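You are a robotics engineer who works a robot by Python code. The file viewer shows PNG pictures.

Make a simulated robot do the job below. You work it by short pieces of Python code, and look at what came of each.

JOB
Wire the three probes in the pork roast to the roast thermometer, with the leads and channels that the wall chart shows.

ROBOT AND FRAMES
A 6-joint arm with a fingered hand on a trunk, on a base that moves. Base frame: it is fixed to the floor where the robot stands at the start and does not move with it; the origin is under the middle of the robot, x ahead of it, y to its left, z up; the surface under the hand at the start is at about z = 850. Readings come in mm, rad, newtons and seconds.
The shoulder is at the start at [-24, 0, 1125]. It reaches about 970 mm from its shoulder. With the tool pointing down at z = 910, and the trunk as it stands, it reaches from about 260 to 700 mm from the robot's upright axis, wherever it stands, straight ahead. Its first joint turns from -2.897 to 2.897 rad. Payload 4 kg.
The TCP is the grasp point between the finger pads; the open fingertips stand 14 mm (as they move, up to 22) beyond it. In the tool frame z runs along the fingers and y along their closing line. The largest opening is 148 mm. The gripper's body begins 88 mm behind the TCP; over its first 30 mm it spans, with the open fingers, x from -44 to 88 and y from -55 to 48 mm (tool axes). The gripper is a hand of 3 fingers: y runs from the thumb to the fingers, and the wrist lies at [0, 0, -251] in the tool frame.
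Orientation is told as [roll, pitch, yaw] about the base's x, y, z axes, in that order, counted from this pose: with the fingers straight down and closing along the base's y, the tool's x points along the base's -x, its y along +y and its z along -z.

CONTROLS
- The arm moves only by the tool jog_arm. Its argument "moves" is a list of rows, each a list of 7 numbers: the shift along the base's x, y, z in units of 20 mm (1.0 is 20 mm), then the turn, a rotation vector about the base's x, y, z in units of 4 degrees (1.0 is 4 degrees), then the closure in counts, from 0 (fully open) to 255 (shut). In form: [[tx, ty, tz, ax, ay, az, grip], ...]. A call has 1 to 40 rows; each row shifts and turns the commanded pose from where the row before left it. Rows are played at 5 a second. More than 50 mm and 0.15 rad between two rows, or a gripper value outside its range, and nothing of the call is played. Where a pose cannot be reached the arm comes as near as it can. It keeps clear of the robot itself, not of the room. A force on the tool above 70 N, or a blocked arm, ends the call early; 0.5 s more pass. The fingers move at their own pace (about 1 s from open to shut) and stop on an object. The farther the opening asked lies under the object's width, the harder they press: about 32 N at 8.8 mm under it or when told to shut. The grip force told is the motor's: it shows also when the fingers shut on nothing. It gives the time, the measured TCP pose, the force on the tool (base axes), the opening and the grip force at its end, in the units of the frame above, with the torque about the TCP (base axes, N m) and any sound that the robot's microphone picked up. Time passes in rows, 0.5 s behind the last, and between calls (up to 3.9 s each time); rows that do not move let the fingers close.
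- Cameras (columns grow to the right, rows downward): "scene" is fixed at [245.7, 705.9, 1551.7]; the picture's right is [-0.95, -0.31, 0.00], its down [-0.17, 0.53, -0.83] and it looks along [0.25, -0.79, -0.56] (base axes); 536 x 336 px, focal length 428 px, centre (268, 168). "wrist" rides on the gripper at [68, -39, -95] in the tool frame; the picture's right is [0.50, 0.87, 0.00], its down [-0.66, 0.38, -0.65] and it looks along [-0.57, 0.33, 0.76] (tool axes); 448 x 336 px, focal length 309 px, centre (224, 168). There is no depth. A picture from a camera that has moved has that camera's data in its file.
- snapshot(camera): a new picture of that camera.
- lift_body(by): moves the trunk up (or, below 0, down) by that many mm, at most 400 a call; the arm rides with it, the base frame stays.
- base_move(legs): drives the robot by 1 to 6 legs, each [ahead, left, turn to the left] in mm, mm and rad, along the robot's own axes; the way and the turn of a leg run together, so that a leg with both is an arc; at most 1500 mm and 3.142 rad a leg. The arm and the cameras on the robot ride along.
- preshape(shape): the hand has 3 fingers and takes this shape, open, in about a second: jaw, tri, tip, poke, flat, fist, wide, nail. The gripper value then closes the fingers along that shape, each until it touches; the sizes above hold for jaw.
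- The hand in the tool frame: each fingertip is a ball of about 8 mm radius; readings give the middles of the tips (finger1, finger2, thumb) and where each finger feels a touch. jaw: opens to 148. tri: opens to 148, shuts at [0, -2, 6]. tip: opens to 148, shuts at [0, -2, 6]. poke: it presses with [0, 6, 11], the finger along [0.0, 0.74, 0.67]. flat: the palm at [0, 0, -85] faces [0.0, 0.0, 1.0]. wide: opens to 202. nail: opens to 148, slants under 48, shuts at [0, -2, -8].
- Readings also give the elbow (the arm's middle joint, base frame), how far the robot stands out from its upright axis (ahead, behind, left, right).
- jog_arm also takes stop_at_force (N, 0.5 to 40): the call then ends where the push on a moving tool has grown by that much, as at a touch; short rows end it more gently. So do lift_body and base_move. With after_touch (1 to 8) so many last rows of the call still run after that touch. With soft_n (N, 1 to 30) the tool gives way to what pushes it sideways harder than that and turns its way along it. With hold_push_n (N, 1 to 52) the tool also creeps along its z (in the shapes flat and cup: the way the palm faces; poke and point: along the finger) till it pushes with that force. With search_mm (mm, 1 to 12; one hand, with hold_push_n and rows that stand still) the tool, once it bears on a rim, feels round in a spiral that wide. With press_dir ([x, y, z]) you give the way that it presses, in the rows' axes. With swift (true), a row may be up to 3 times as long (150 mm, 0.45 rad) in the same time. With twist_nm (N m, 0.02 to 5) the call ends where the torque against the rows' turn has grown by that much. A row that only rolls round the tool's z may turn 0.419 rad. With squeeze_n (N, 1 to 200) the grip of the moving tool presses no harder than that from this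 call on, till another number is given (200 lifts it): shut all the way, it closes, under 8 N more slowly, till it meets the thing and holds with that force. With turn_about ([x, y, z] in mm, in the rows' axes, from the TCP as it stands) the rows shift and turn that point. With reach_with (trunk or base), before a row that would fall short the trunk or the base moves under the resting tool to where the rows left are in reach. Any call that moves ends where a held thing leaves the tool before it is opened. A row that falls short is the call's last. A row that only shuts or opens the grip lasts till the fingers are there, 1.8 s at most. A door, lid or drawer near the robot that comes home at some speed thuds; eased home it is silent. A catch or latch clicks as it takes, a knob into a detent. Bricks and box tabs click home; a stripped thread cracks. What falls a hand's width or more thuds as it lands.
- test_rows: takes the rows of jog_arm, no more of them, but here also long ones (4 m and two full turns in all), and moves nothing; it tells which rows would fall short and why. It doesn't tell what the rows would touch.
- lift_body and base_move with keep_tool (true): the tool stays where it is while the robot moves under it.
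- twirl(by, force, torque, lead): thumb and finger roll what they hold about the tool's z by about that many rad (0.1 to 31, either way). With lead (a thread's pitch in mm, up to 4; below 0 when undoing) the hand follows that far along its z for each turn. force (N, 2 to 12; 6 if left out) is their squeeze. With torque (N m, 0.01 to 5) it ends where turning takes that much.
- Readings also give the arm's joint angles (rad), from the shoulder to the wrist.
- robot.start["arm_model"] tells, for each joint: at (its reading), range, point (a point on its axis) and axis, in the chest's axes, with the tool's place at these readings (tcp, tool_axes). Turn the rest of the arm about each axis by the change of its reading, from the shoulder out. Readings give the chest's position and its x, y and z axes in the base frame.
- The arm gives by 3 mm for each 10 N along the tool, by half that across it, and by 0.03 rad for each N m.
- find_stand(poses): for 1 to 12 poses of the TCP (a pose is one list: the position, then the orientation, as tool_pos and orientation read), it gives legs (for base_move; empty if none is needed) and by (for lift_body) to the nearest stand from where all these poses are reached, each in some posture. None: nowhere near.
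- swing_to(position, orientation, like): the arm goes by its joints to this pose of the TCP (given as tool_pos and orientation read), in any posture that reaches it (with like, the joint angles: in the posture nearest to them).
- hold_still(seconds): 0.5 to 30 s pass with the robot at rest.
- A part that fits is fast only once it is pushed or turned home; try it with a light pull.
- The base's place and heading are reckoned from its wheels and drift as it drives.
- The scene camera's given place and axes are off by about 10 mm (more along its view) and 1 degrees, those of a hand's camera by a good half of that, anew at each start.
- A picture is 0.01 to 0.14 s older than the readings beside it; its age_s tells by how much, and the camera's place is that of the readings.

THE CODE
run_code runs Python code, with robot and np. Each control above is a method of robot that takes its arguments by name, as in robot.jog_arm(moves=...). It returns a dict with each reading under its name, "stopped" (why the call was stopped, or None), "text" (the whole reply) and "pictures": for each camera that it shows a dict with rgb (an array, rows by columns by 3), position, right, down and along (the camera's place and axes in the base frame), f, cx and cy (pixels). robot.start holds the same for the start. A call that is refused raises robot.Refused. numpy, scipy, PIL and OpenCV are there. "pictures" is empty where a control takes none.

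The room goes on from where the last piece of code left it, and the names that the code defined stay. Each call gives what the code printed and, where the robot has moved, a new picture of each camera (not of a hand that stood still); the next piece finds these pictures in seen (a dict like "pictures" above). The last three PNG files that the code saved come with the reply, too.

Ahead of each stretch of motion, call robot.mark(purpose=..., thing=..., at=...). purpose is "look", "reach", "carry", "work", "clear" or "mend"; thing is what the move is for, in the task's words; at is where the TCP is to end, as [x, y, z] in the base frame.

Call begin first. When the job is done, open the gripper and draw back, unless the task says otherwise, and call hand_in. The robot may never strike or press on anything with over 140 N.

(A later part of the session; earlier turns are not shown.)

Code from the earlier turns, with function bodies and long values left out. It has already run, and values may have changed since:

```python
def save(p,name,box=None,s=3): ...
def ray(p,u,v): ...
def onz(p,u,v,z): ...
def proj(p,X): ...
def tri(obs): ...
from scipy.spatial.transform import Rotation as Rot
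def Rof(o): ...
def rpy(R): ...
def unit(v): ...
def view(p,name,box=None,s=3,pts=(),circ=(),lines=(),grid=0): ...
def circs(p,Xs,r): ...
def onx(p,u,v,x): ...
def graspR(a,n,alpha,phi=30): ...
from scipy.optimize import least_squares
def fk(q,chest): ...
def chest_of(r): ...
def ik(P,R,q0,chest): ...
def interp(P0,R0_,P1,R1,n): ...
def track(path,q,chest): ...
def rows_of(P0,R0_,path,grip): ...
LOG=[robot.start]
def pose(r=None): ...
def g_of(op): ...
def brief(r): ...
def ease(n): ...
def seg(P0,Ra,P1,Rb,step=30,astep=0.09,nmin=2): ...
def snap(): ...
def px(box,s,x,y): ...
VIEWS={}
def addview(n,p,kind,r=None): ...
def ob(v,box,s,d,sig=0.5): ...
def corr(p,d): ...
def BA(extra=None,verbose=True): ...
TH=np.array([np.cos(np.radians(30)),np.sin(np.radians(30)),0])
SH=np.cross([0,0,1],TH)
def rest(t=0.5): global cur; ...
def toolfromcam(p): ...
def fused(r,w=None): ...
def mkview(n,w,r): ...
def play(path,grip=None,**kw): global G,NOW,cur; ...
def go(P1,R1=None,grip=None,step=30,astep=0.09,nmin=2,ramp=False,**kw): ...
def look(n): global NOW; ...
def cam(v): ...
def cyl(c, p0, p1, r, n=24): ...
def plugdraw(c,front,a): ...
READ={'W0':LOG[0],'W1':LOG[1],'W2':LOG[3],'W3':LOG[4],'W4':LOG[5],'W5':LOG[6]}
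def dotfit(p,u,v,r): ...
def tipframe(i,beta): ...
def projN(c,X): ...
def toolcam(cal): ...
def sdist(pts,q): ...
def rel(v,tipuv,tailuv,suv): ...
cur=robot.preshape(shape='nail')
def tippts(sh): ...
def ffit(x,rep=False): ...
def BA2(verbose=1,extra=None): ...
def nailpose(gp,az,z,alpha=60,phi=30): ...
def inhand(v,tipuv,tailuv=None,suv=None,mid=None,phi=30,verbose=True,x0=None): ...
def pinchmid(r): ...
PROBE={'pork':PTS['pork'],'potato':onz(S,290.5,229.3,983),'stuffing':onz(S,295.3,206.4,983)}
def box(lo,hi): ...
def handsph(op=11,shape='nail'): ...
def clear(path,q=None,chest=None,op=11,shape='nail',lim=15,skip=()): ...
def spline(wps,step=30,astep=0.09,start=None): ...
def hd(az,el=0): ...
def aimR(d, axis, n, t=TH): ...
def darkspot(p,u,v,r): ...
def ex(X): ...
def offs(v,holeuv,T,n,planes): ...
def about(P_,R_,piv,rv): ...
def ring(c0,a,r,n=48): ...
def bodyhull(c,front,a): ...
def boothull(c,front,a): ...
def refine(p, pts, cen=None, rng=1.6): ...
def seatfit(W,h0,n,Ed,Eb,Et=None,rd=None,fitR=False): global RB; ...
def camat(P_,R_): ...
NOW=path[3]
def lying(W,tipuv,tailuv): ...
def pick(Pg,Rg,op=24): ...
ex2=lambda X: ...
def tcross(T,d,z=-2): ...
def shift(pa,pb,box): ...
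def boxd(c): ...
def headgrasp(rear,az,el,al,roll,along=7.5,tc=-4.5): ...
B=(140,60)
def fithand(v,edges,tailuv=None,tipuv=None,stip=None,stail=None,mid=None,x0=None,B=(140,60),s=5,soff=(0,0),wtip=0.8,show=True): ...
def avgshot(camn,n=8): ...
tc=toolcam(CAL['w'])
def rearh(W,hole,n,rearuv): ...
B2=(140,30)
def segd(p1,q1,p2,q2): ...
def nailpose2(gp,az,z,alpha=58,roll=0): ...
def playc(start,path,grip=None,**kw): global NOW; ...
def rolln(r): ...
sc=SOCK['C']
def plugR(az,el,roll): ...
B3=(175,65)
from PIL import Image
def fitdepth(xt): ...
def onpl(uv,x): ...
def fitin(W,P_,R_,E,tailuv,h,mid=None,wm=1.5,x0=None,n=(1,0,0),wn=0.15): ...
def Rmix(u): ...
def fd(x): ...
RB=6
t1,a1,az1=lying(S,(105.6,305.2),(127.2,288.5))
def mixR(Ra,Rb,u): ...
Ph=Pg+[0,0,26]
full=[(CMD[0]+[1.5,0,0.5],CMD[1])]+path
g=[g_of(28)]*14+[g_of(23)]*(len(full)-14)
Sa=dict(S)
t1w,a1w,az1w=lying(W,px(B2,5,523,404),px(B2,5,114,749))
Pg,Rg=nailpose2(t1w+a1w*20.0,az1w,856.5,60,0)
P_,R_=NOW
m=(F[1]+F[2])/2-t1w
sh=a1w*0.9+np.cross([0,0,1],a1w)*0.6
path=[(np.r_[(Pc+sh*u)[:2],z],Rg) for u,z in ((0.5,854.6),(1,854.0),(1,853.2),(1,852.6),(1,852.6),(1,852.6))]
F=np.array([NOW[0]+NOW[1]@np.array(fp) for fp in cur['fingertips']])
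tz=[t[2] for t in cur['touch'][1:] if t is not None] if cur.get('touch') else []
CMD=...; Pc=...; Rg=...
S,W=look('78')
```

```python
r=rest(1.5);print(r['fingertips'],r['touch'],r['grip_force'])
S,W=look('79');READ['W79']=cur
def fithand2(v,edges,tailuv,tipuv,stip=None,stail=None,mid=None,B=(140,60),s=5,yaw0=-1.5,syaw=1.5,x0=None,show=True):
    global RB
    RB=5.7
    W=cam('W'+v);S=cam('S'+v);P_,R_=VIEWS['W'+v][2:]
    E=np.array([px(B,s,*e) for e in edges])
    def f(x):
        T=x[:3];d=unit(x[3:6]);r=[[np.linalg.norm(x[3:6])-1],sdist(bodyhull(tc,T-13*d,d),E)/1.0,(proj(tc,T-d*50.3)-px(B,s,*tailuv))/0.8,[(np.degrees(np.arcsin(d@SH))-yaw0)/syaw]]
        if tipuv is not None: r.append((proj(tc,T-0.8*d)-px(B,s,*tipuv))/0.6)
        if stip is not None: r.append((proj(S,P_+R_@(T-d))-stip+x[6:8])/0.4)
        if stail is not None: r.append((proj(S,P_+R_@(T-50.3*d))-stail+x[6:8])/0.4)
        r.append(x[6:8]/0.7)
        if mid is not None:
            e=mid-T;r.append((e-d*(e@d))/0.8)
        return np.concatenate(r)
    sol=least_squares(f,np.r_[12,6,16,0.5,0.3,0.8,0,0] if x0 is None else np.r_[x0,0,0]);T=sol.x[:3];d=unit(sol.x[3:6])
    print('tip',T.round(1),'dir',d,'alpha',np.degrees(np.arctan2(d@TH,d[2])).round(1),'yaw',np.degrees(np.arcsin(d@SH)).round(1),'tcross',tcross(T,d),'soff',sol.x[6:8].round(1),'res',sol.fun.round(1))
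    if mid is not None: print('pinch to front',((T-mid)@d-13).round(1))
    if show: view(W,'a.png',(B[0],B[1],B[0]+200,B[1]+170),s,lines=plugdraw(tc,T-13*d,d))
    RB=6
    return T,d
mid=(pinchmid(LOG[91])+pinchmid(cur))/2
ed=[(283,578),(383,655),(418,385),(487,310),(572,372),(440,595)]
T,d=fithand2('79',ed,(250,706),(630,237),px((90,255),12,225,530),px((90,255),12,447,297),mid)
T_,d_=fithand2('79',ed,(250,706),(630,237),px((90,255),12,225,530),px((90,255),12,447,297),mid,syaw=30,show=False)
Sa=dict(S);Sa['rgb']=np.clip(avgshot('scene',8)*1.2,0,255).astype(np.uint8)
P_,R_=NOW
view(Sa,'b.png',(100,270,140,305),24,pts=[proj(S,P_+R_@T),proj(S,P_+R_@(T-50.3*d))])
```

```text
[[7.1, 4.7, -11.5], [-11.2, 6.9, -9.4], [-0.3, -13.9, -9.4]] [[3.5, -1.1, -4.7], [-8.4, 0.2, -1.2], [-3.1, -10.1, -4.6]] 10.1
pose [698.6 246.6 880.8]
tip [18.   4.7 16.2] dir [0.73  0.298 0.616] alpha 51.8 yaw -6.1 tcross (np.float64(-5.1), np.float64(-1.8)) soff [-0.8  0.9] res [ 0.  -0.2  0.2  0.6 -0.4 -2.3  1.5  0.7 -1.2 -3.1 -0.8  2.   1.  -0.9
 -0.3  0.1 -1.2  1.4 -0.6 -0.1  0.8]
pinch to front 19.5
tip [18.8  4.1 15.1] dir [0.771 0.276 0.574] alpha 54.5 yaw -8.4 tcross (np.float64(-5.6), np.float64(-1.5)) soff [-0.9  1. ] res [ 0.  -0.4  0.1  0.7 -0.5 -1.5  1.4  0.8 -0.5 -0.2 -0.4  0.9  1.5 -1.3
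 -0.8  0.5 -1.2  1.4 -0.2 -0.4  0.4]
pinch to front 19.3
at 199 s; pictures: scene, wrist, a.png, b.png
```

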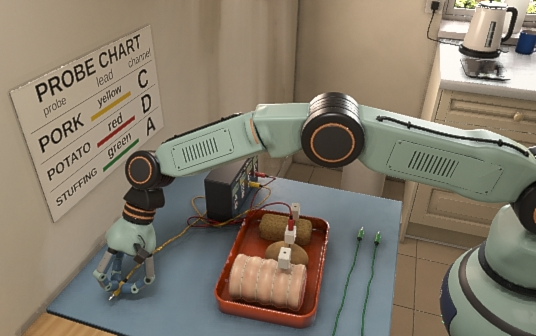

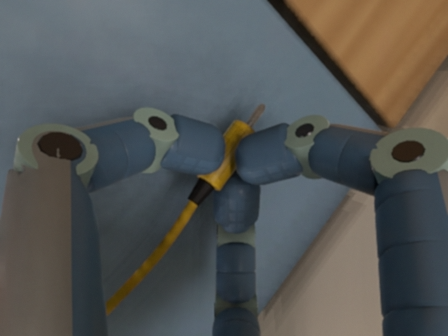

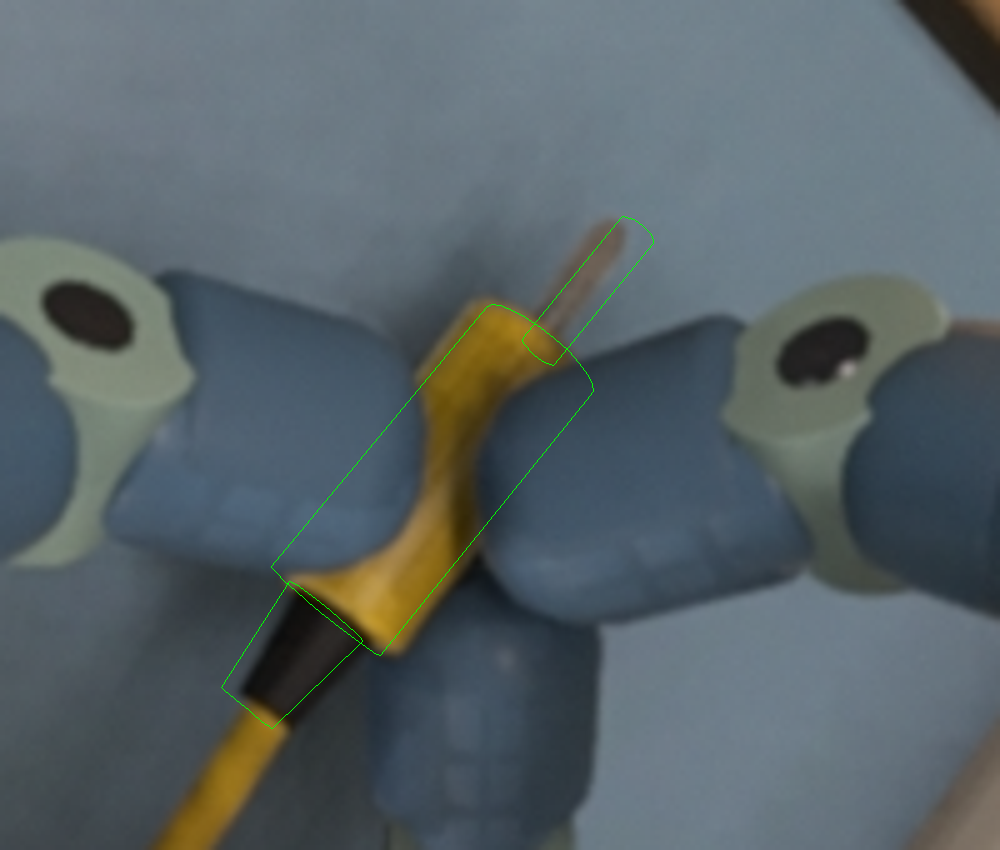

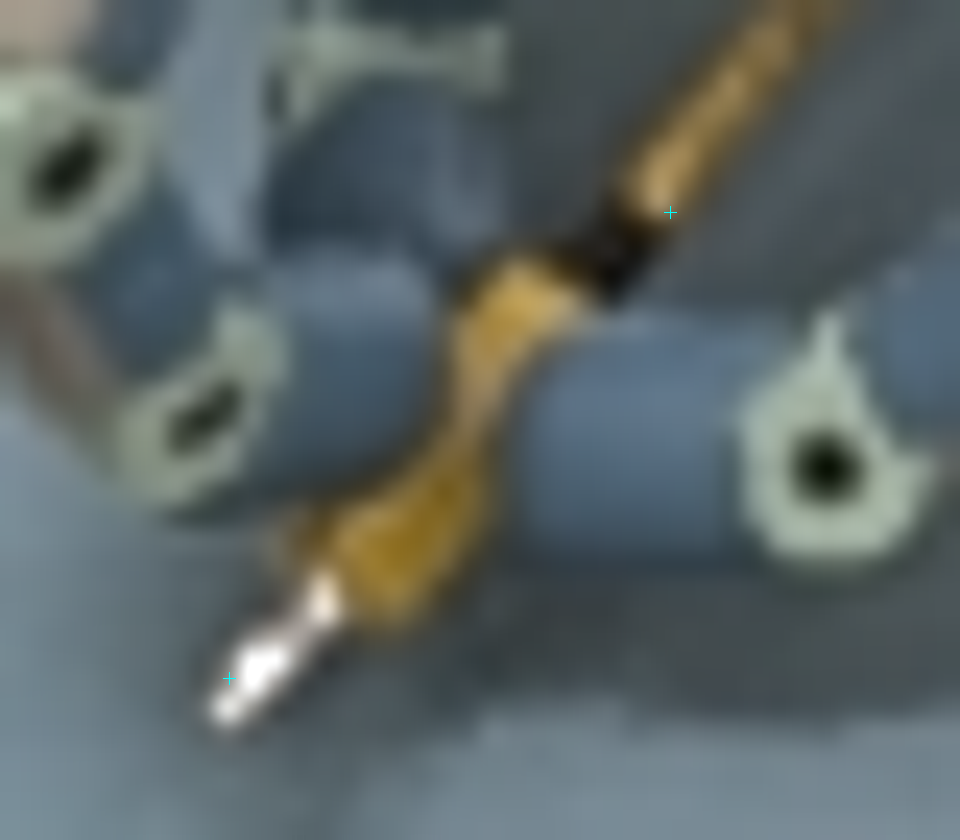

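```python
r=rest(2.0);print(r['fingertips'],r['touch'],r['grip_force'])
S,W=look('80');READ['W80']=cur
view(W,'a.png',(140,60,340,230),5,pts=[px(B,5,613,226),px(B,5,266,712)])
Sa=dict(S);Sa['rgb']=np.clip(avgshot('scene',8)*1.2,0,255).astype(np.uint8)
view(Sa,'b.png',(100,270,140,305),24,grid=5)
```

```text
[[8.4, 4.7, -10.2], [-10.3, 6.6, -9.7], [-0.3, -13.9, -9.4]] [[6.6, -0.3, -3.1], [-8.1, 1.2, -2.5], [-4.0, -10.1, -3.7]] 10.2
pose [698.6 246.6 880.8]
at 201 s; pictures: scene, wrist, a.png, b.png
```

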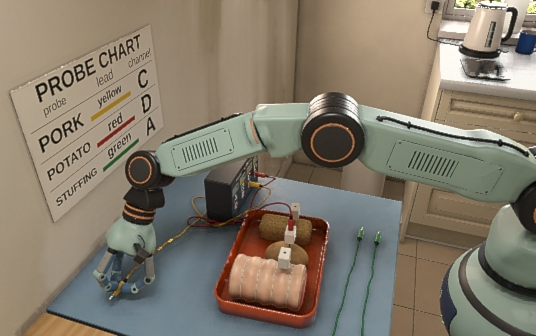

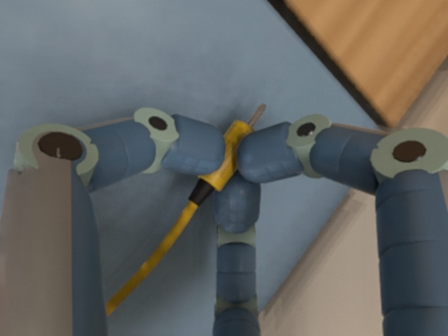

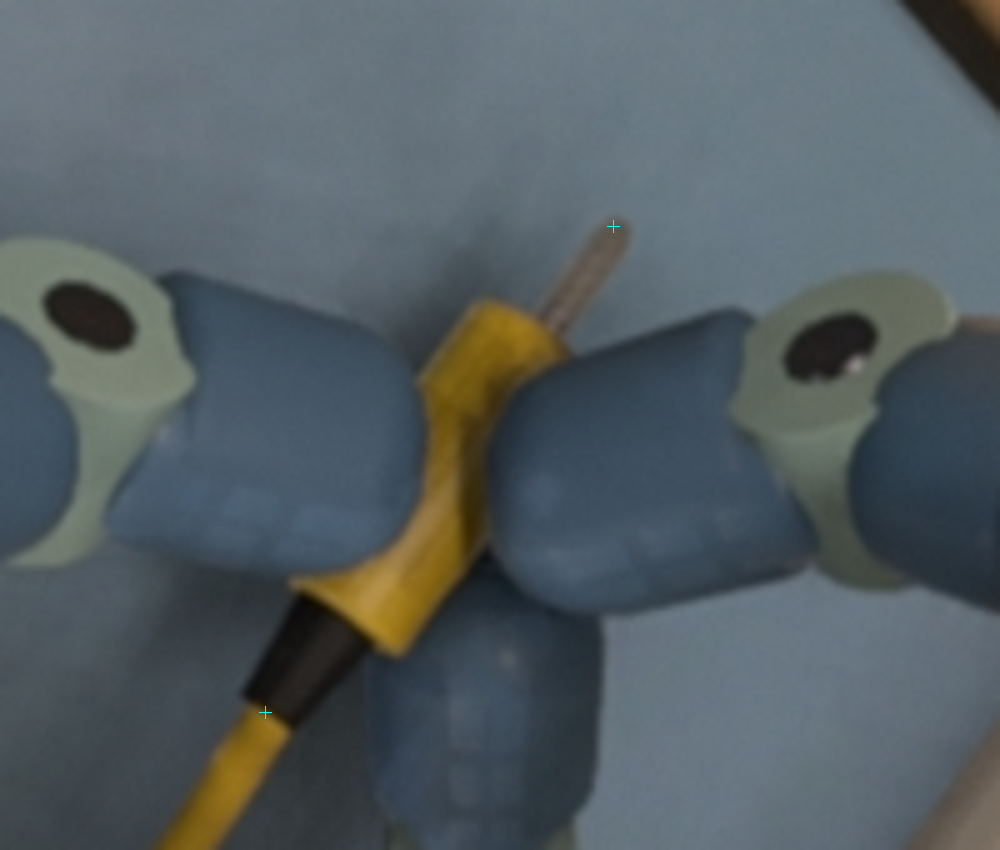

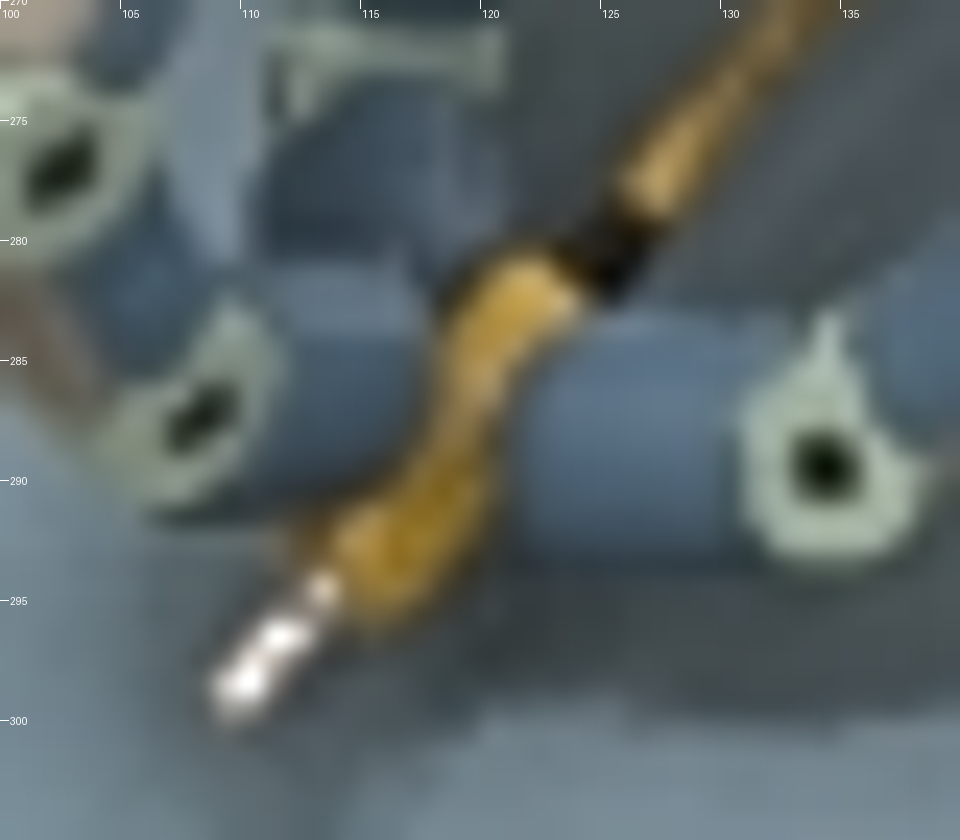

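```python
mid=(pinchmid(LOG[92])+pinchmid(cur))/2
ed=[(293,582),(398,656),(420,382),(485,299),(570,355),(445,595)]
T,d=fithand2('80',ed,(267,712),(620,222),None,None,mid,yaw0=-2,syaw=0.7)
T_,d_=fithand2('80',ed,(267,712),(620,222),np.array([109.4,299.4]),np.array([126.7,279.3]),mid,syaw=30,show=False)
hp=PROBE['pork'];P_,R_=NOW
a0=R_@d;print(np.degrees([np.arctan2(a0[1],a0[0]),np.arcsin(a0[2])]))
for naz in (145,158):
    R1=aimR(d,[0,0,-1],hd(naz));P1=hp+[0,0,15]-R1@T
    wps=[(np.array([650,232,955.]),mixR(R_,R1,0.12)),(np.array([520,190,1035.]),mixR(R_,R1,0.55)),(P1+[22,5,20],mixR(R_,R1,0.93)),(P1,R1)]
    path=spline(wps,step=26,astep=0.09,start=CMD);print(naz,len(path),P1)
    R2=graspR([0,0,-1],hd(naz),19);P2=hp+[0,0,38]
    clear(path,lim=25);Q=clear(path+interp(P1,R1,P1-[0,0,21],R1,2)+interp(P1-[0,0,21],R1,P2,R2,5),lim=10)
    print(robot.test_rows(moves=rows_of(*CMD,path+interp(P1,R1,P1-[0,0,21],R1,2)+interp(P1-[0,0,21],R1,P2,R2,5),255))['text'][:300])
```

```text
tip [17.5  4.1 17.9] dir [0.664 0.281 0.693] alpha 45.9 yaw -5.1 tcross (np.float64(-3.3), np.float64(-2.7)) soff [0. 0.] res [-0.  -0.2  1.   0.1 -0.1 -2.6  1.3  0.4 -2.3 -4.4 -1.   4.1  0.   0.
 -2.3  0.4  2. ]
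pinch to front 19.5
tip [19.3  2.9 15.8] dir [0.773 0.223 0.594] alpha 52.7 yaw -11.2 tcross (np.float64(-5.2), np.float64(-1.4)) soff [-0.7  0.8] res [-0.  -0.4  0.5  0.2 -0.  -0.8  1.   0.9 -0.6 -0.3 -0.2  0.8  1.3 -1.
 -0.8  0.3 -1.   1.1 -0.3 -0.4  0.5]
pinch to front 19.4
[ 77.217 -13.927]
145 27 [ 388.247  149.226 1024.078]
clearance {'p_pork': (20.5, 'f0k1', 26)}
ik err 0.0 max dq [0.03 0.06 0.   0.07 0.12 0.02 0.07] q end [-0.76  0.16  0.    2.37 -1.46  0.82  0.44] min|q6| 0.67 q5 -1.46 0.53
clearance {'p_pork': (3.6, 'f0k0.5', 28)}
ik err 0.0 max dq [0.05 0.06 0.   0.07 0.21 0.07 0.23] q end [-0.54  0.13  0.    2.13 -0.58  0.71 -0.52] min|q6| 0.67 q5 -1.53 0.53
every row is in reach
fingertips at the last pose, as now bent (base frame): [[378.0, 153.0, 1029.0], [395.0, 153.0, 1033.0], [384.0, 133.0, 1033.0]]
158 28 [ 387.545  149.317 1024.078]
clearance {'p_pork': (22.5, 'f0k1', 27)}
ik err 0.0 max dq [0.03 0.06 0.   0.07 0.14 0.03 0.08] q end [-0.7   0.09  0.    2.48 -1.74  0.68  0.47] min|q6| 0.52 q5 -1.74 0.53
clearance {'p_pork': (5.8, 'f0k0.5', 29)}
ik err 0.0 max dq [0.04 0.06 0.   0.07 0.29 0.1  0.31] q end [-0.51  0.09  0.    2.18 -0.57  0.62 -0.76] min|q6| 0.52 q5 -1.83 0.53
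every row is in reach
fingertips at the last pose, as now bent (base frame): [[376.0, 151.0, 1029.0], [393.0, 155.0, 1033.0], [386.0, 133.0, 1033.0]]
at 201 s; pictures: scene, wrist, a.png
```

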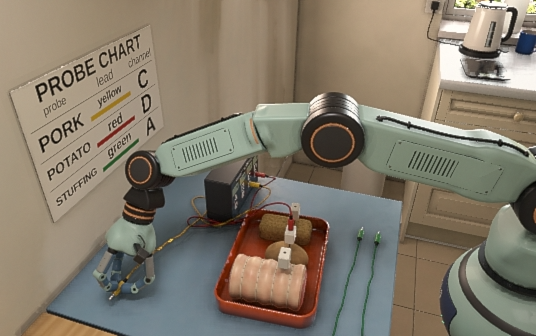

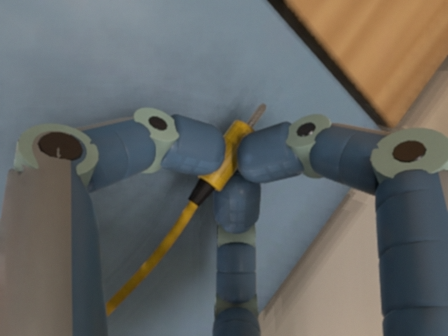

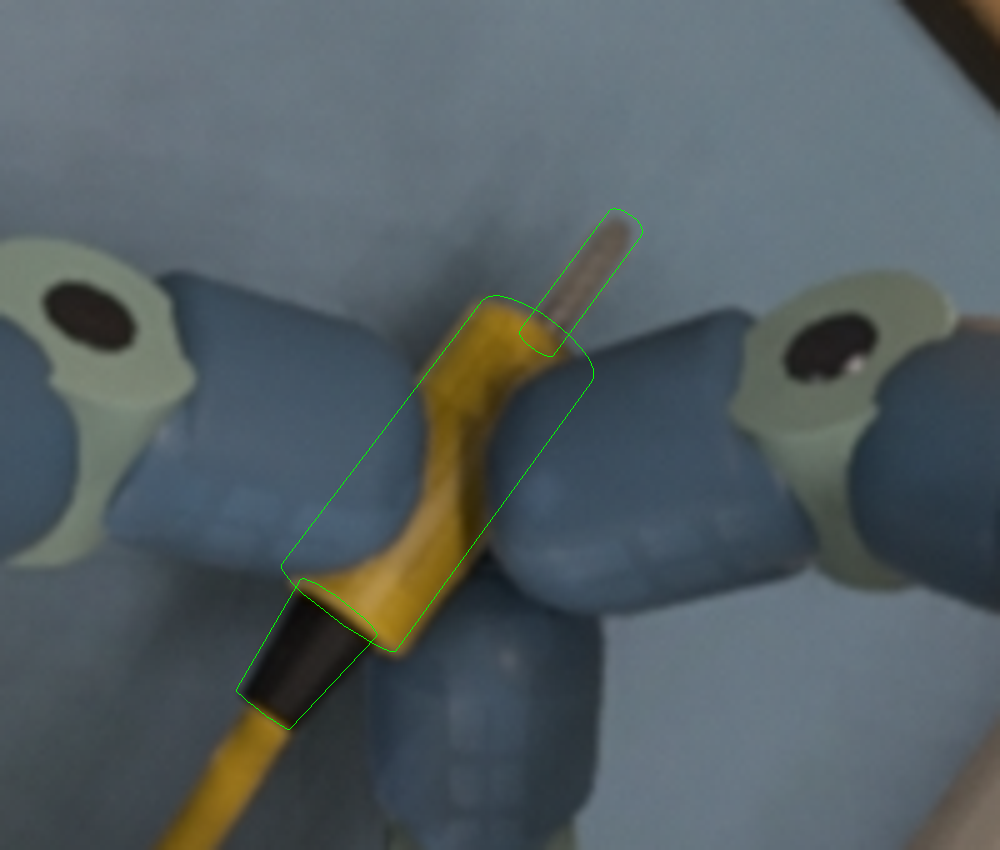

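```python
def fitline(v,tipuv,tailuv,mid,yaw=-1.5,extra=None):
    # axis through the pinch, given yaw; returns visible tip T, direction d, length
    def f(x):
        al=x[3];yw=np.radians(yaw) if extra is None else x[5]
        d=np.cos(yw)*(np.sin(al)*TH+np.cos(al)*np.array([0,0,1.]))+np.sin(yw)*SH;T=x[:3];e=mid-T
        r=[(proj(tc,T)-tipuv)/0.5,(proj(tc,T-d*x[4])-tailuv)/0.7,(e-d*(e@d))/0.8]
        if extra is not None: r+= [extra(T,d,x[4]),[(np.degrees(yw)-yaw)/3]]
        else: r.append([x[5]])
        return np.concatenate(r)
    s=least_squares(f,[16,5,17,0.7,51,0]);x=s.x;yw=np.radians(yaw) if extra is None else x[5]
    d=np.cos(yw)*(np.sin(x[3])*TH+np.cos(x[3])*np.array([0,0,1.]))+np.sin(yw)*SH
    print('tip',x[:3].round(1),'alpha',np.degrees(x[3]).round(1),'yaw',np.degrees(yw).round(1),'len',x[4].round(1),'pinch-tip',((x[:3]-mid)@d).round(1),'res',s.fun.round(1))
    return x[:3],d
for yw in (-8,-4,0): T,d=fitline('80',np.array(px(B,5,621,220)),np.array(px(B,5,267,712)),mid,yw)
print('y2 check');fitline('65',np.array(px(B3,6,521,277)),np.array(px(B3,6,100,856)),(pinchmid(LOG[73])+pinchmid(LOG[74]))/2,-1.5)
T,d=fitline('80',np.array(px(B,5,621,220)),np.array(px(B,5,267,712)),mid,-2.5)
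R1=aimR(d,[0,0,-1],hd(156));P1=hp+[0,0,13]-R1@T
wps=[(np.array([650,232,955.]),mixR(R_,R1,0.12)),(np.array([520,190,1035.]),mixR(R_,R1,0.55)),(P1+[22,5,20],mixR(R_,R1,0.93)),(P1,R1)]
path=spline(wps,step=26,astep=0.09,start=CMD);clear(path,lim=25)
robot.mark(purpose='carry',thing='second yellow lead plug to the pork probe',at=[float(v) for v in P1])
playc(CMD,path,255,squeeze_n=15);CMD=path[-1]
S,W=look('81');READ['W81']=cur
P_,R_=NOW
view(W,'a.png',(140,30,340,230),5,pts=[proj(W,hp),proj(tc,T)]);view(S,'b.png',(60,130,420,336),3)
Sa=dict(S);Sa['rgb']=np.clip(avgshot('scene',10)*1.3,0,255).astype(np.uint8)
view(Sa,'c.png',(268,222,304,262),24,pts=[proj(S,hp),proj(S,P_+R_@T)],grid=2)
```

```text
tip [17.7  3.9 18.7] alpha 48.4 yaw -8.0 len 51.4 pinch-tip 33.2 res [-0.  -0.  -0.1 -0.1 -0.  -0.4  0.2  0. ]
tip [16.1  5.5 22.5] alpha 43.0 yaw -4.0 len 53.6 pinch-tip 35.2 res [-0.  -0.  -0.1 -0.1 -0.  -0.4  0.2  0. ]
tip [14.2  7.2 26.9] alpha 37.7 yaw 0.0 len 56.8 pinch-tip 37.9 res [-0.  -0.  -0.1 -0.1 -0.  -0.4  0.2  0. ]
y2 check
tip [13.1  6.1 21.3] alpha 40.4 yaw -1.5 len 53.3 pinch-tip 34.0 res [-0.1 -0.  -0.1 -0.1 -0.  -0.8  0.3  0. ]
tip [15.4  6.1 24.1] alpha 41.0 yaw -2.5 len 54.6 pinch-tip 36.1 res [-0.  -0.  -0.1 -0.1 -0.  -0.4  0.2  0. ]
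clearance {}
ik err 0.0 max dq [0.03 0.05 0.   0.07 0.11 0.03 0.07] q end [-0.7   0.09  0.    2.39 -1.43  0.68  0.22] min|q6| 0.61 q5 -1.43 0.53
t: 206.8
tool_pos: [383.3, 147.9, 1027.0]
orientation: [-0.366, -0.633, 0.251]
wrist_force: [0.0, 0.3, 0.0]
torque: [0.02, 0.04, 0.01]
gripper_width: 10.9
grip_force: 10.7
fingertips: [[6.8, 4.9, -10.7], [-10.3, 6.6, -9.7], [-0.3, -13.9, -9.4]]
touch: [[4.1, -0.6, -4.4], [-7.7, 0.2, -3.4], [-2.9, -9.2, -4.3]]
joint angles: [-0.702, 0.077, 0.0, 2.396, -1.433, 0.681, 0.211]
joints allow a turn about the tool's z of: [2.793, -3.142]
trunk travel left (down, up): [-275.0, 42.0]
chest position: [-53.9, -0.3, 1130.9]
log 94 fused [ 383.6  148.  1027.8] aim [ 384.7  148.5 1025.9]
pose [ 383.7  148.1 1028. ]
at 207 s; pictures: scene, wrist, a.png, b.png, c.png
```

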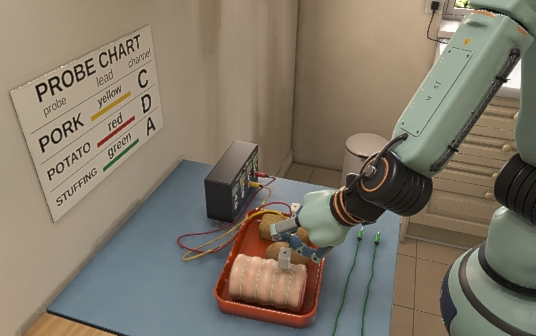

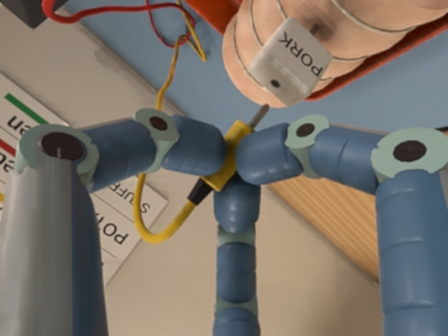

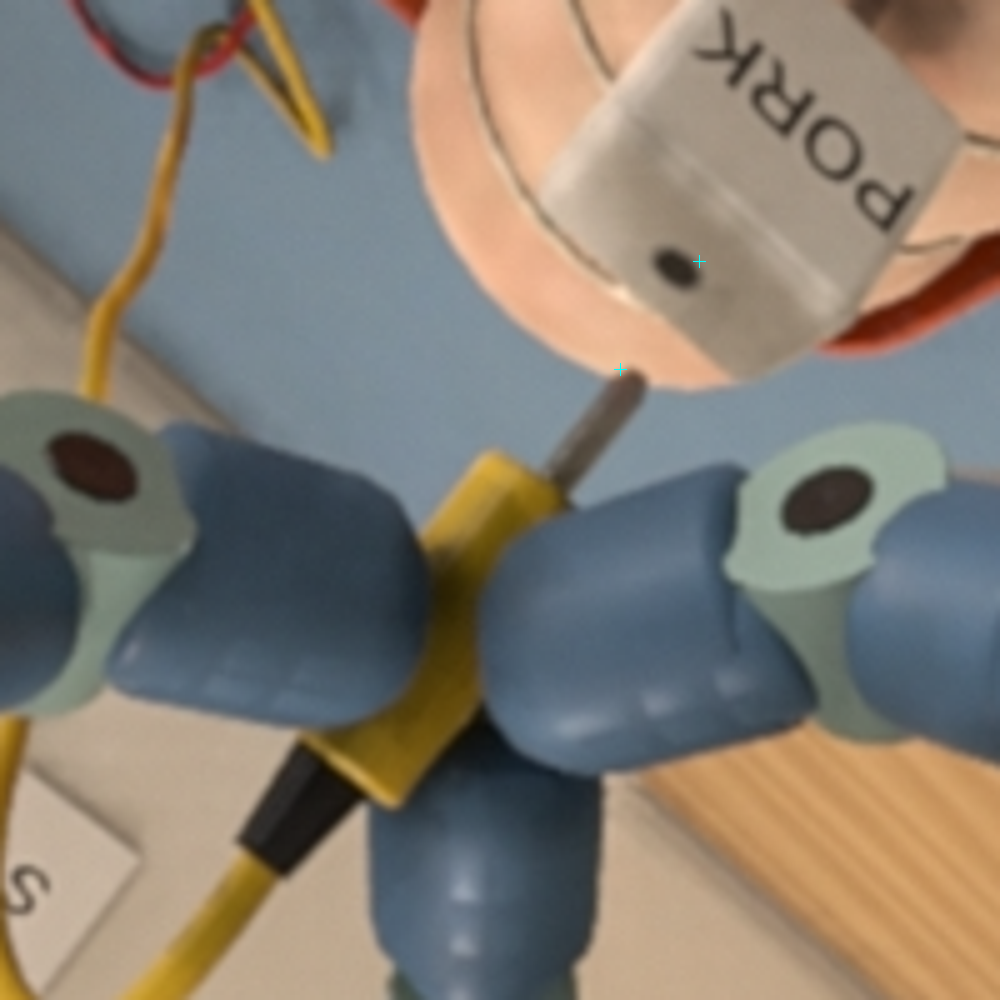

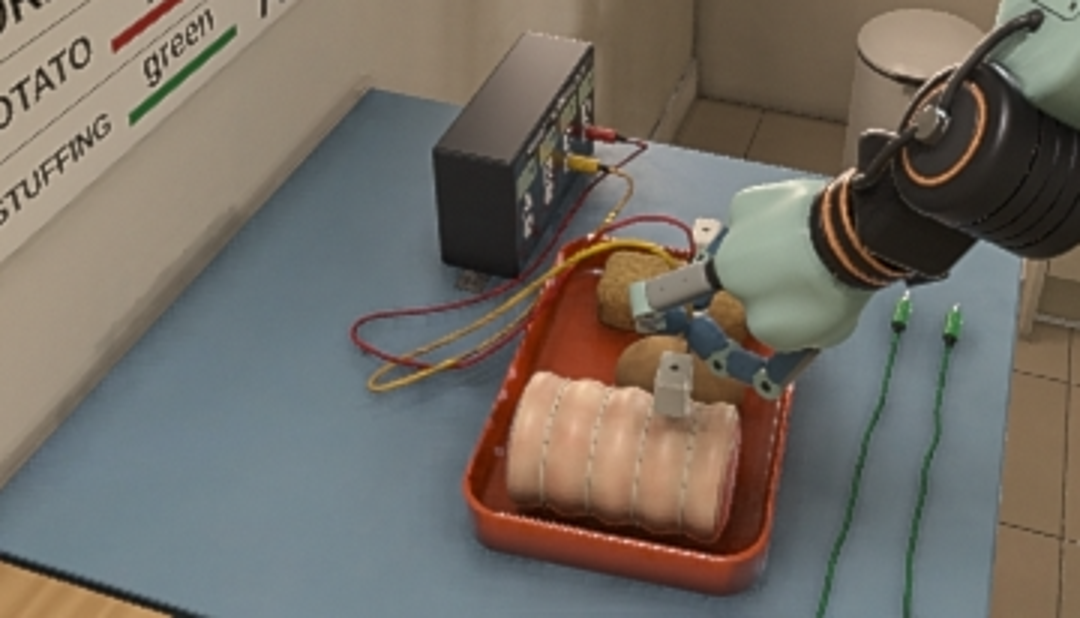

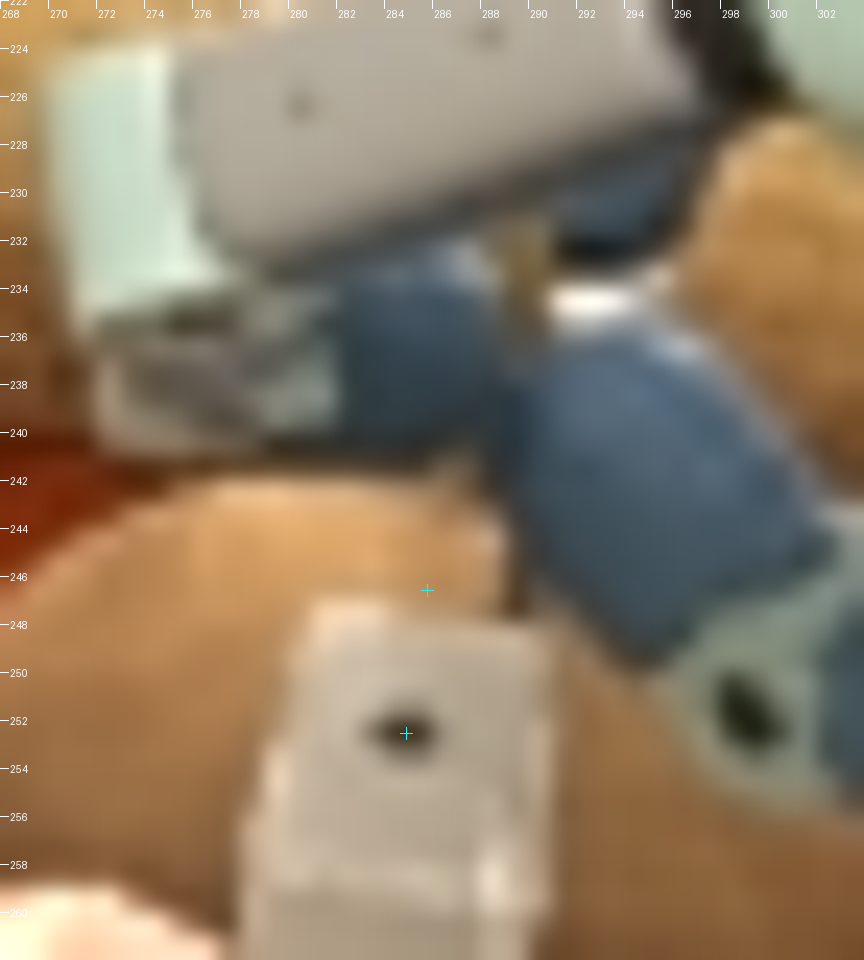

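```python
bg=np.mean([VIEWS[k][0]['rgb'].astype(float) for k in ('S76','S77','S78','S79','S80','S75','S74','S73')],0)
fg=avgshot('scene',16)
box=(276,226,300,256)
ratio=fg/np.maximum(bg,1)
print(np.round(ratio[240:250,283:293].mean(2),2))
print(np.round((ratio[240:250,283:293,2]/ratio[240:250,283:293,0]),2))
ims=[]
for arr in (bg*1.3,fg*1.3,ratio*150):
    c=dict(S);c['rgb']=np.clip(arr,0,255).astype(np.uint8);ims.append(view(c,None,box,20,grid=2))
im=Image.new('RGB',(1440,600));[im.paste(i,(480*k,0)) for k,i in enumerate(ims)];im.save('c.png')
mid=pinchmid(cur);P_,R_=NOW
tipuv=np.array(px(B2,5,640,374));tailuv=np.array(px(B2,5,261,861))
for yw in (-12,-9,-6,-3):
    T,d=fitline('81',tipuv,tailuv,mid,yw);print('   ',(P_+R_@T).round(1),proj(S,P_+R_@T).round(1),'front',proj(S,P_+R_@(T-12.5*d)).round(1),'axis',(R_@d).round(2))
print('pinch',P_+R_@mid,proj(S,P_+R_@mid))
hu=darkspot(W,*px(B2,5,677,268),7);print(hu,darkspot(S,284.9,252.5,3));print(tri([(W,*hu),(S,*darkspot(S,284.9,252.5,3))]),onz(W,*hu,983.9))
```

```text
[[0.78 0.39 0.26 0.3  0.35 0.31 0.31 0.41 0.48 0.52]
 [0.43 0.42 0.34 0.49 0.46 0.3  0.32 0.41 0.43 0.45]
 [0.93 0.92 0.69 0.64 0.48 0.33 0.34 0.41 0.43 0.44]
 [1.1  1.17 1.02 0.84 0.78 0.6  0.36 0.36 0.4  0.42]
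 [1.05 1.13 1.12 1.15 1.21 1.38 1.1  0.6  0.58 0.58]
 [1.07 1.1  1.08 1.15 1.18 1.28 1.83 0.7  0.68 0.76]
 [1.02 1.11 1.13 1.11 1.25 1.34 1.64 0.89 0.69 0.75]
 [0.76 0.8  0.83 0.82 0.98 0.94 0.65 0.99 1.   0.74]
 [0.72 0.66 0.65 0.61 0.61 0.62 0.6  0.73 1.16 1.02]
 [0.7  0.66 0.65 0.62 0.62 0.62 0.6  0.59 0.95 1.3 ]]
[[2.88 1.74 1.36 1.2  1.25 1.55 1.98 2.02 1.96 1.93]
 [1.11 1.08 0.88 0.94 0.98 1.21 1.77 1.95 1.98 1.99]
 [1.14 1.1  0.91 0.84 0.79 0.95 1.49 1.82 1.92 1.96]
 [1.08 1.1  0.98 0.85 0.88 0.96 1.21 1.7  1.9  1.98]
 [0.99 1.03 1.01 1.01 1.06 1.24 1.7  1.96 2.21 2.31]
 [0.98 0.99 0.97 1.   1.02 1.16 2.62 1.92 2.41 2.76]
 [0.95 0.99 0.99 0.97 1.04 1.14 2.11 1.58 1.93 2.59]
 [0.91 0.9  0.88 0.86 0.92 0.91 0.82 1.23 1.52 1.92]
 [0.95 0.92 0.91 0.89 0.88 0.89 0.9  0.93 1.23 1.52]
 [0.97 0.95 0.95 0.93 0.93 0.93 0.91 0.87 0.97 1.37]]
tip [20.7  3.  12.6] alpha 57.8 yaw -12.0 len 50.3 pinch-tip 31.7 res [-0.  -0.  -0.  -0.   0.  -0.1  0.   0. ]
    [ 375.3  144.2 1005.3] [292.2 244.9] front [290.2 239.8] axis [-0.32 -0.05 -0.95]
tip [19.6  4.1 15.3] alpha 53.5 yaw -9.0 len 51.0 pinch-tip 32.6 res [-0.  -0.  -0.  -0.   0.  -0.1  0.   0. ]
    [ 377.7  144.9 1003.7] [290.7 245.5] front [289.4 240.3] axis [-0.24 -0.03 -0.97]
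tip [18.5  5.3 18. ] alpha 49.3 yaw -6.0 len 52.1 pinch-tip 33.7 res [-0.  -0.  -0.  -0.   0.  -0.1  0.   0. ]
    [ 380.3  145.7 1002. ] [289.2 246.1] front [288.5 240.9] axis [-0.15 -0.   -0.99]
tip [17.3  6.5 20.9] alpha 45.2 yaw -3.0 len 53.8 pinch-tip 35.3 res [-0.  -0.  -0.  -0.   0.  -0.1  0.   0. ]
    [ 383.1  146.5 1000.2] [287.6 246.8] front [287.4 241.5] axis [-0.07  0.02 -1.  ]
pinch [ 385.507  145.695 1035.316] [287.216 231.705]
(np.float64(275.4607578018153), np.float64(83.78714410046003)) (np.float64(284.9104354971241), np.float64(252.62489728841416))
(array([388.174, 145.759, 984.603]), [array([ 2.4, -0.7]), array([-0.2, -0.6])]) [390.688 145.719 983.9  ]
at 207 s; pictures: c.png
```

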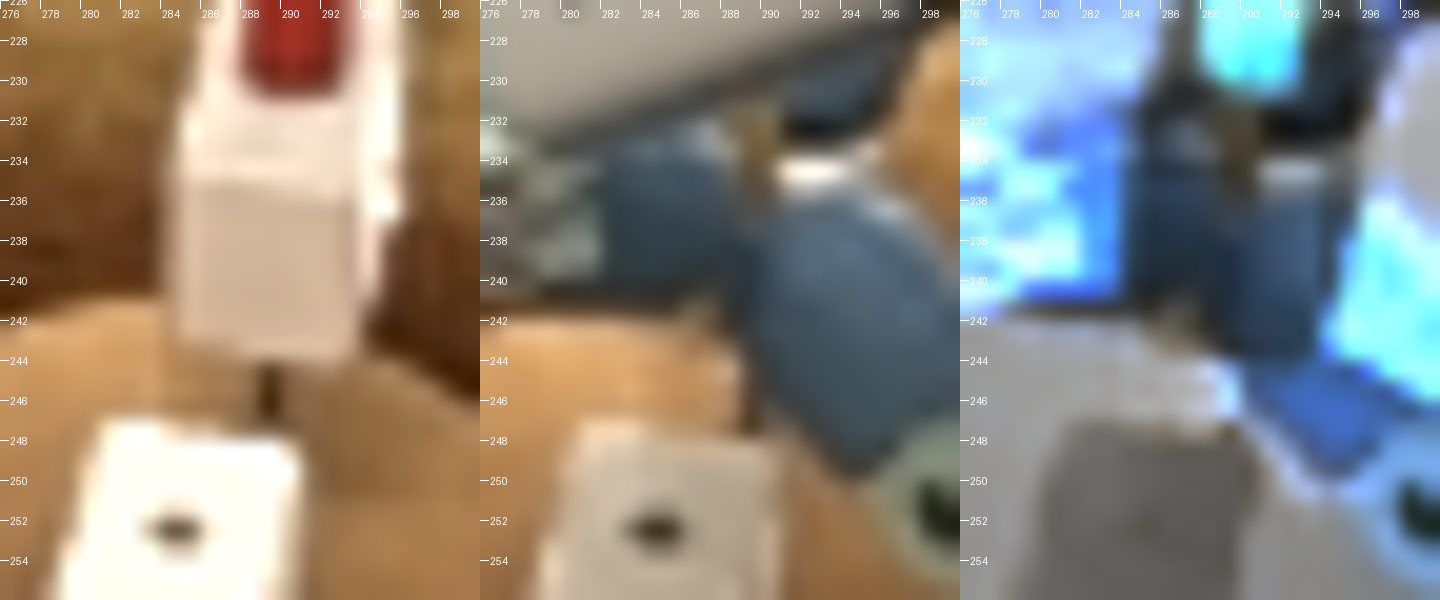

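```python
T,d=fitline('81',tipuv,tailuv,mid,-7)
P_,R_=NOW
ax=R_@d;rv=np.cross(ax,[0,0,-1.]);rv=unit(rv)*np.arcsin(np.linalg.norm(rv))*0.9
R1=Rot.from_rotvec(rv).as_matrix()@R_
h=np.array([388.0,145.7,985.2]);P1=h+[0,0,3.5]-R1@T
path=seg(P_,R_,P1,R1,step=6,astep=0.05);clear(path,lim=12,op=6)
robot.mark(purpose='carry',thing='second yellow lead plug to the pork probe',at=[float(v) for v in P1])
play(path,255)
S,W=look('82');READ['W82']=cur
P_,R_=NOW;print('tip',P_+R_@T)
view(W,'a.png',(140,30,340,230),5,pts=[proj(W,h),proj(tc,T)])
fg=avgshot('scene',16);ratio=fg/np.maximum(bg,1);box=(274,232,298,262)
ims=[]
for arr in (fg*1.3,ratio*170):
    c=dict(S);c['rgb']=np.clip(arr,0,255).astype(np.uint8);ims.append(view(c,None,box,26,grid=2,pts=[proj(S,P_+R_@T)]))
im=Image.new('RGB',(1248,780));[im.paste(i,(624*k,0)) for k,i in enumerate(ims)];im.save('c.png')
```

```text
tip [18.9  4.9 17.1] alpha 50.7 yaw -7.0 len 51.7 pinch-tip 33.3 res [-0.  -0.  -0.  -0.   0.  -0.1  0.   0. ]
clearance {}
ik err 0.0 max dq [0.01 0.02 0.   0.02 0.09 0.03 0.11] q end [-0.74  0.16  0.    2.48 -1.79  0.8   0.65] min|q6| 0.69 q5 -1.79 -1.49
t: 208.2
tool_pos: [389.5, 149.2, 1011.6]
orientation: [-0.404, -0.792, 0.275]
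wrist_force: [0.6, -0.3, 0.0]
torque: [0.0, 0.0, 0.01]
gripper_width: 10.7
grip_force: 10.9
fingertips: [[7.7, 4.9, -9.9], [-10.3, 6.6, -9.7], [-0.3, -13.9, -9.4]]
touch: [[4.4, 0.7, -3.6], [-7.7, 0.2, -3.6], [-2.8, -9.8, -4.9]]
joint angles: [-0.735, 0.162, 0.0, 2.478, -1.787, 0.792, 0.651]
joints allow a turn about the tool's z of: [2.269, -3.665]
trunk travel left (down, up): [-275.0, 42.0]
chest position: [-53.9, -0.2, 1130.9]
log 95 fused [ 389.6  149.3 1012.7] aim [ 388.   148.1 1014.5]
pose [ 389.4  149.5 1012.1]
tip [389.324 147.132 986.319]
at 208 s; pictures: scene, wrist, a.png, c.png
```

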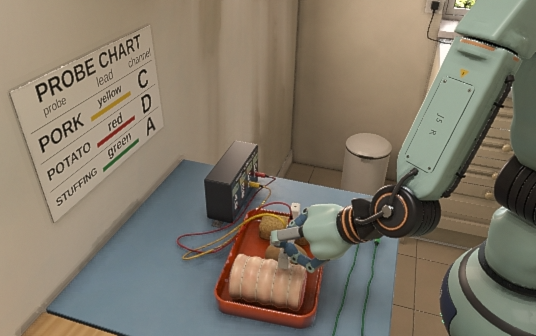

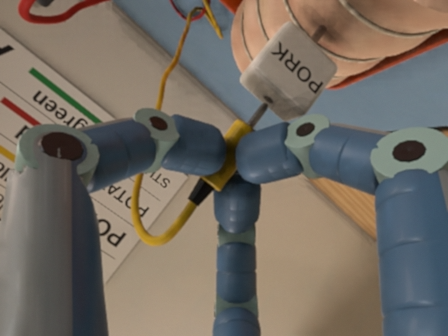

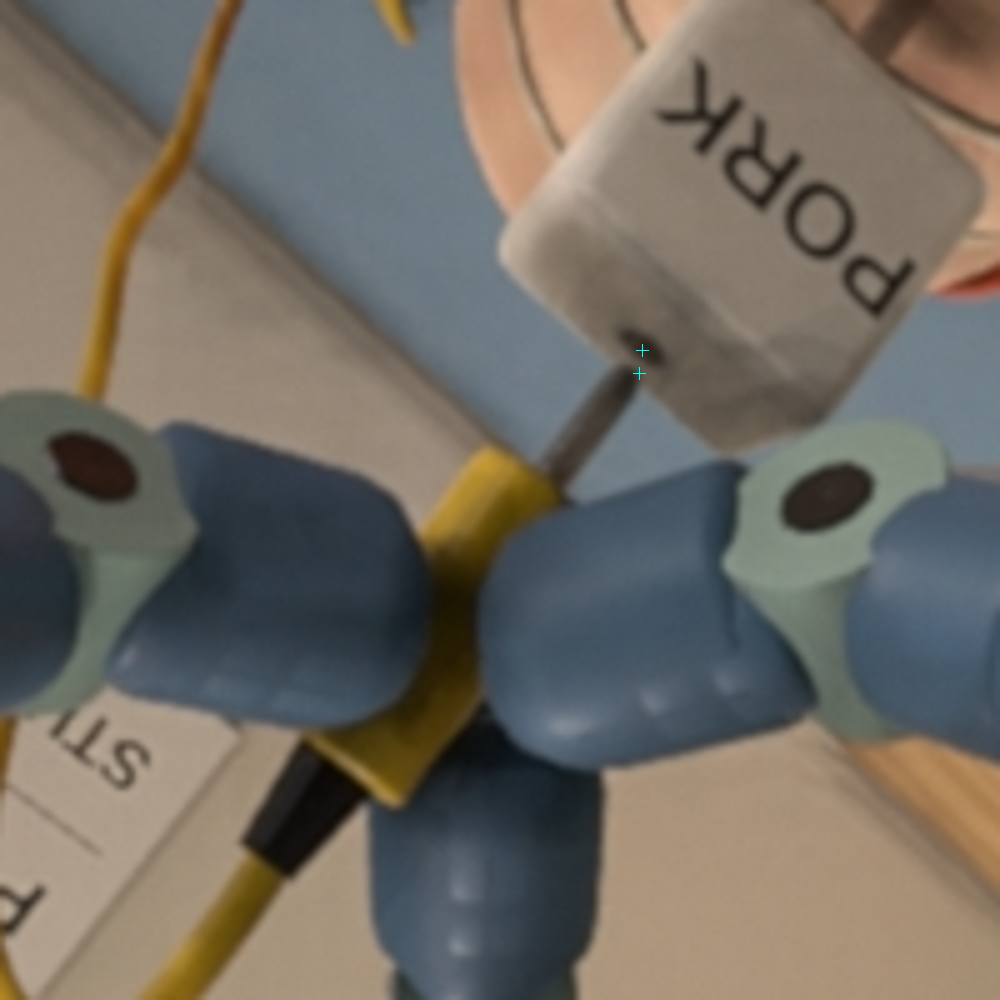

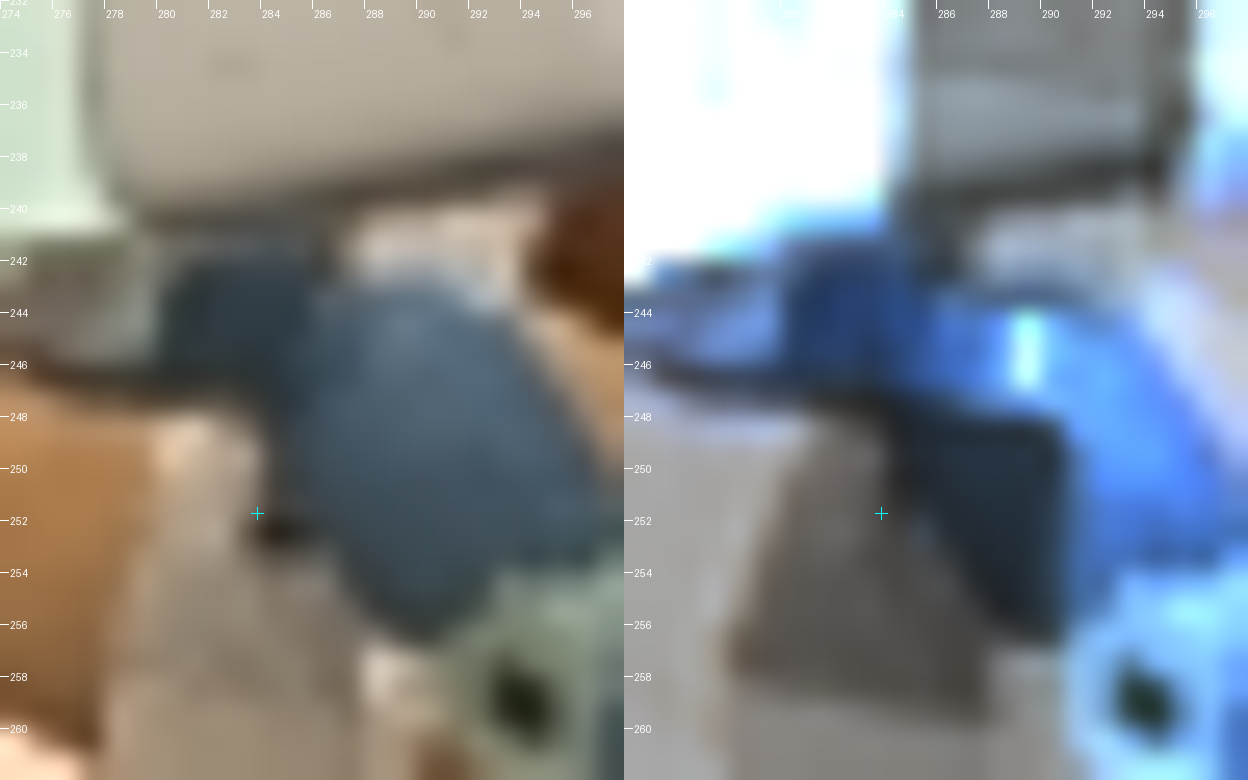

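```python
P_,R_=NOW
Pa=P_+[0,-0.9,-1.0];Pb=Pa+[0,0,-12]
path=[(Pa,R_)]+interp(Pa,R_,Pb,R_,9)
robot.mark(purpose='work',thing='yellow lead plug into the pork probe',at=[float(v) for v in P_+[0,-0.7,-9]])
play(path,255,stop_at_force=7)
S,W=look('83');READ['W83']=cur
P_,R_=NOW;print('tip',P_+R_@T)
view(W,'a.png',(140,30,340,230),5,pts=[proj(W,h),proj(tc,T)])
Sa=dict(S);Sa['rgb']=np.clip(avgshot('scene',10)*1.3,0,255).astype(np.uint8)
view(Sa,'c.png',(268,222,304,266),20,pts=[(284.9,252.6)],grid=2)
```

```text
t: 210.8
tool_pos: [388.1, 146.9, 1002.5]
orientation: [-0.404, -0.792, 0.275]
wrist_force: [-1.9, 0.8, 1.5]
torque: [-0.03, 0.03, 0.0]
gripper_width: 10.3
grip_force: 15.4
fingertips: [[5.7, 4.5, -11.6], [-10.6, 6.5, -9.3], [-0.3, -13.7, -7.7]]
touch: [[3.3, -1.1, -5.2], [-9.4, 0.0, -1.8], [-3.1, -10.5, -3.6]]
joint angles: [-0.726, 0.188, 0.0, 2.487, -1.827, 0.796, 0.698]
joints allow a turn about the tool's z of: [2.269, -3.665]
trunk travel left (down, up): [-275.0, 42.0]
chest position: [-54.1, -0.1, 1130.9]
stopped in row 10: the force on the tool changed by as much as was asked; the commanded pose now lies on the row's line, as far along as the tool got
log 96 fused [ 388.7  146.8 1003.4] aim [389.4 148.6 999.1]
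pose [ 388.8  146.7 1003.2]
tip [388.689 144.403 977.421]
at 211 s; pictures: scene, wrist, a.png, c.png
```

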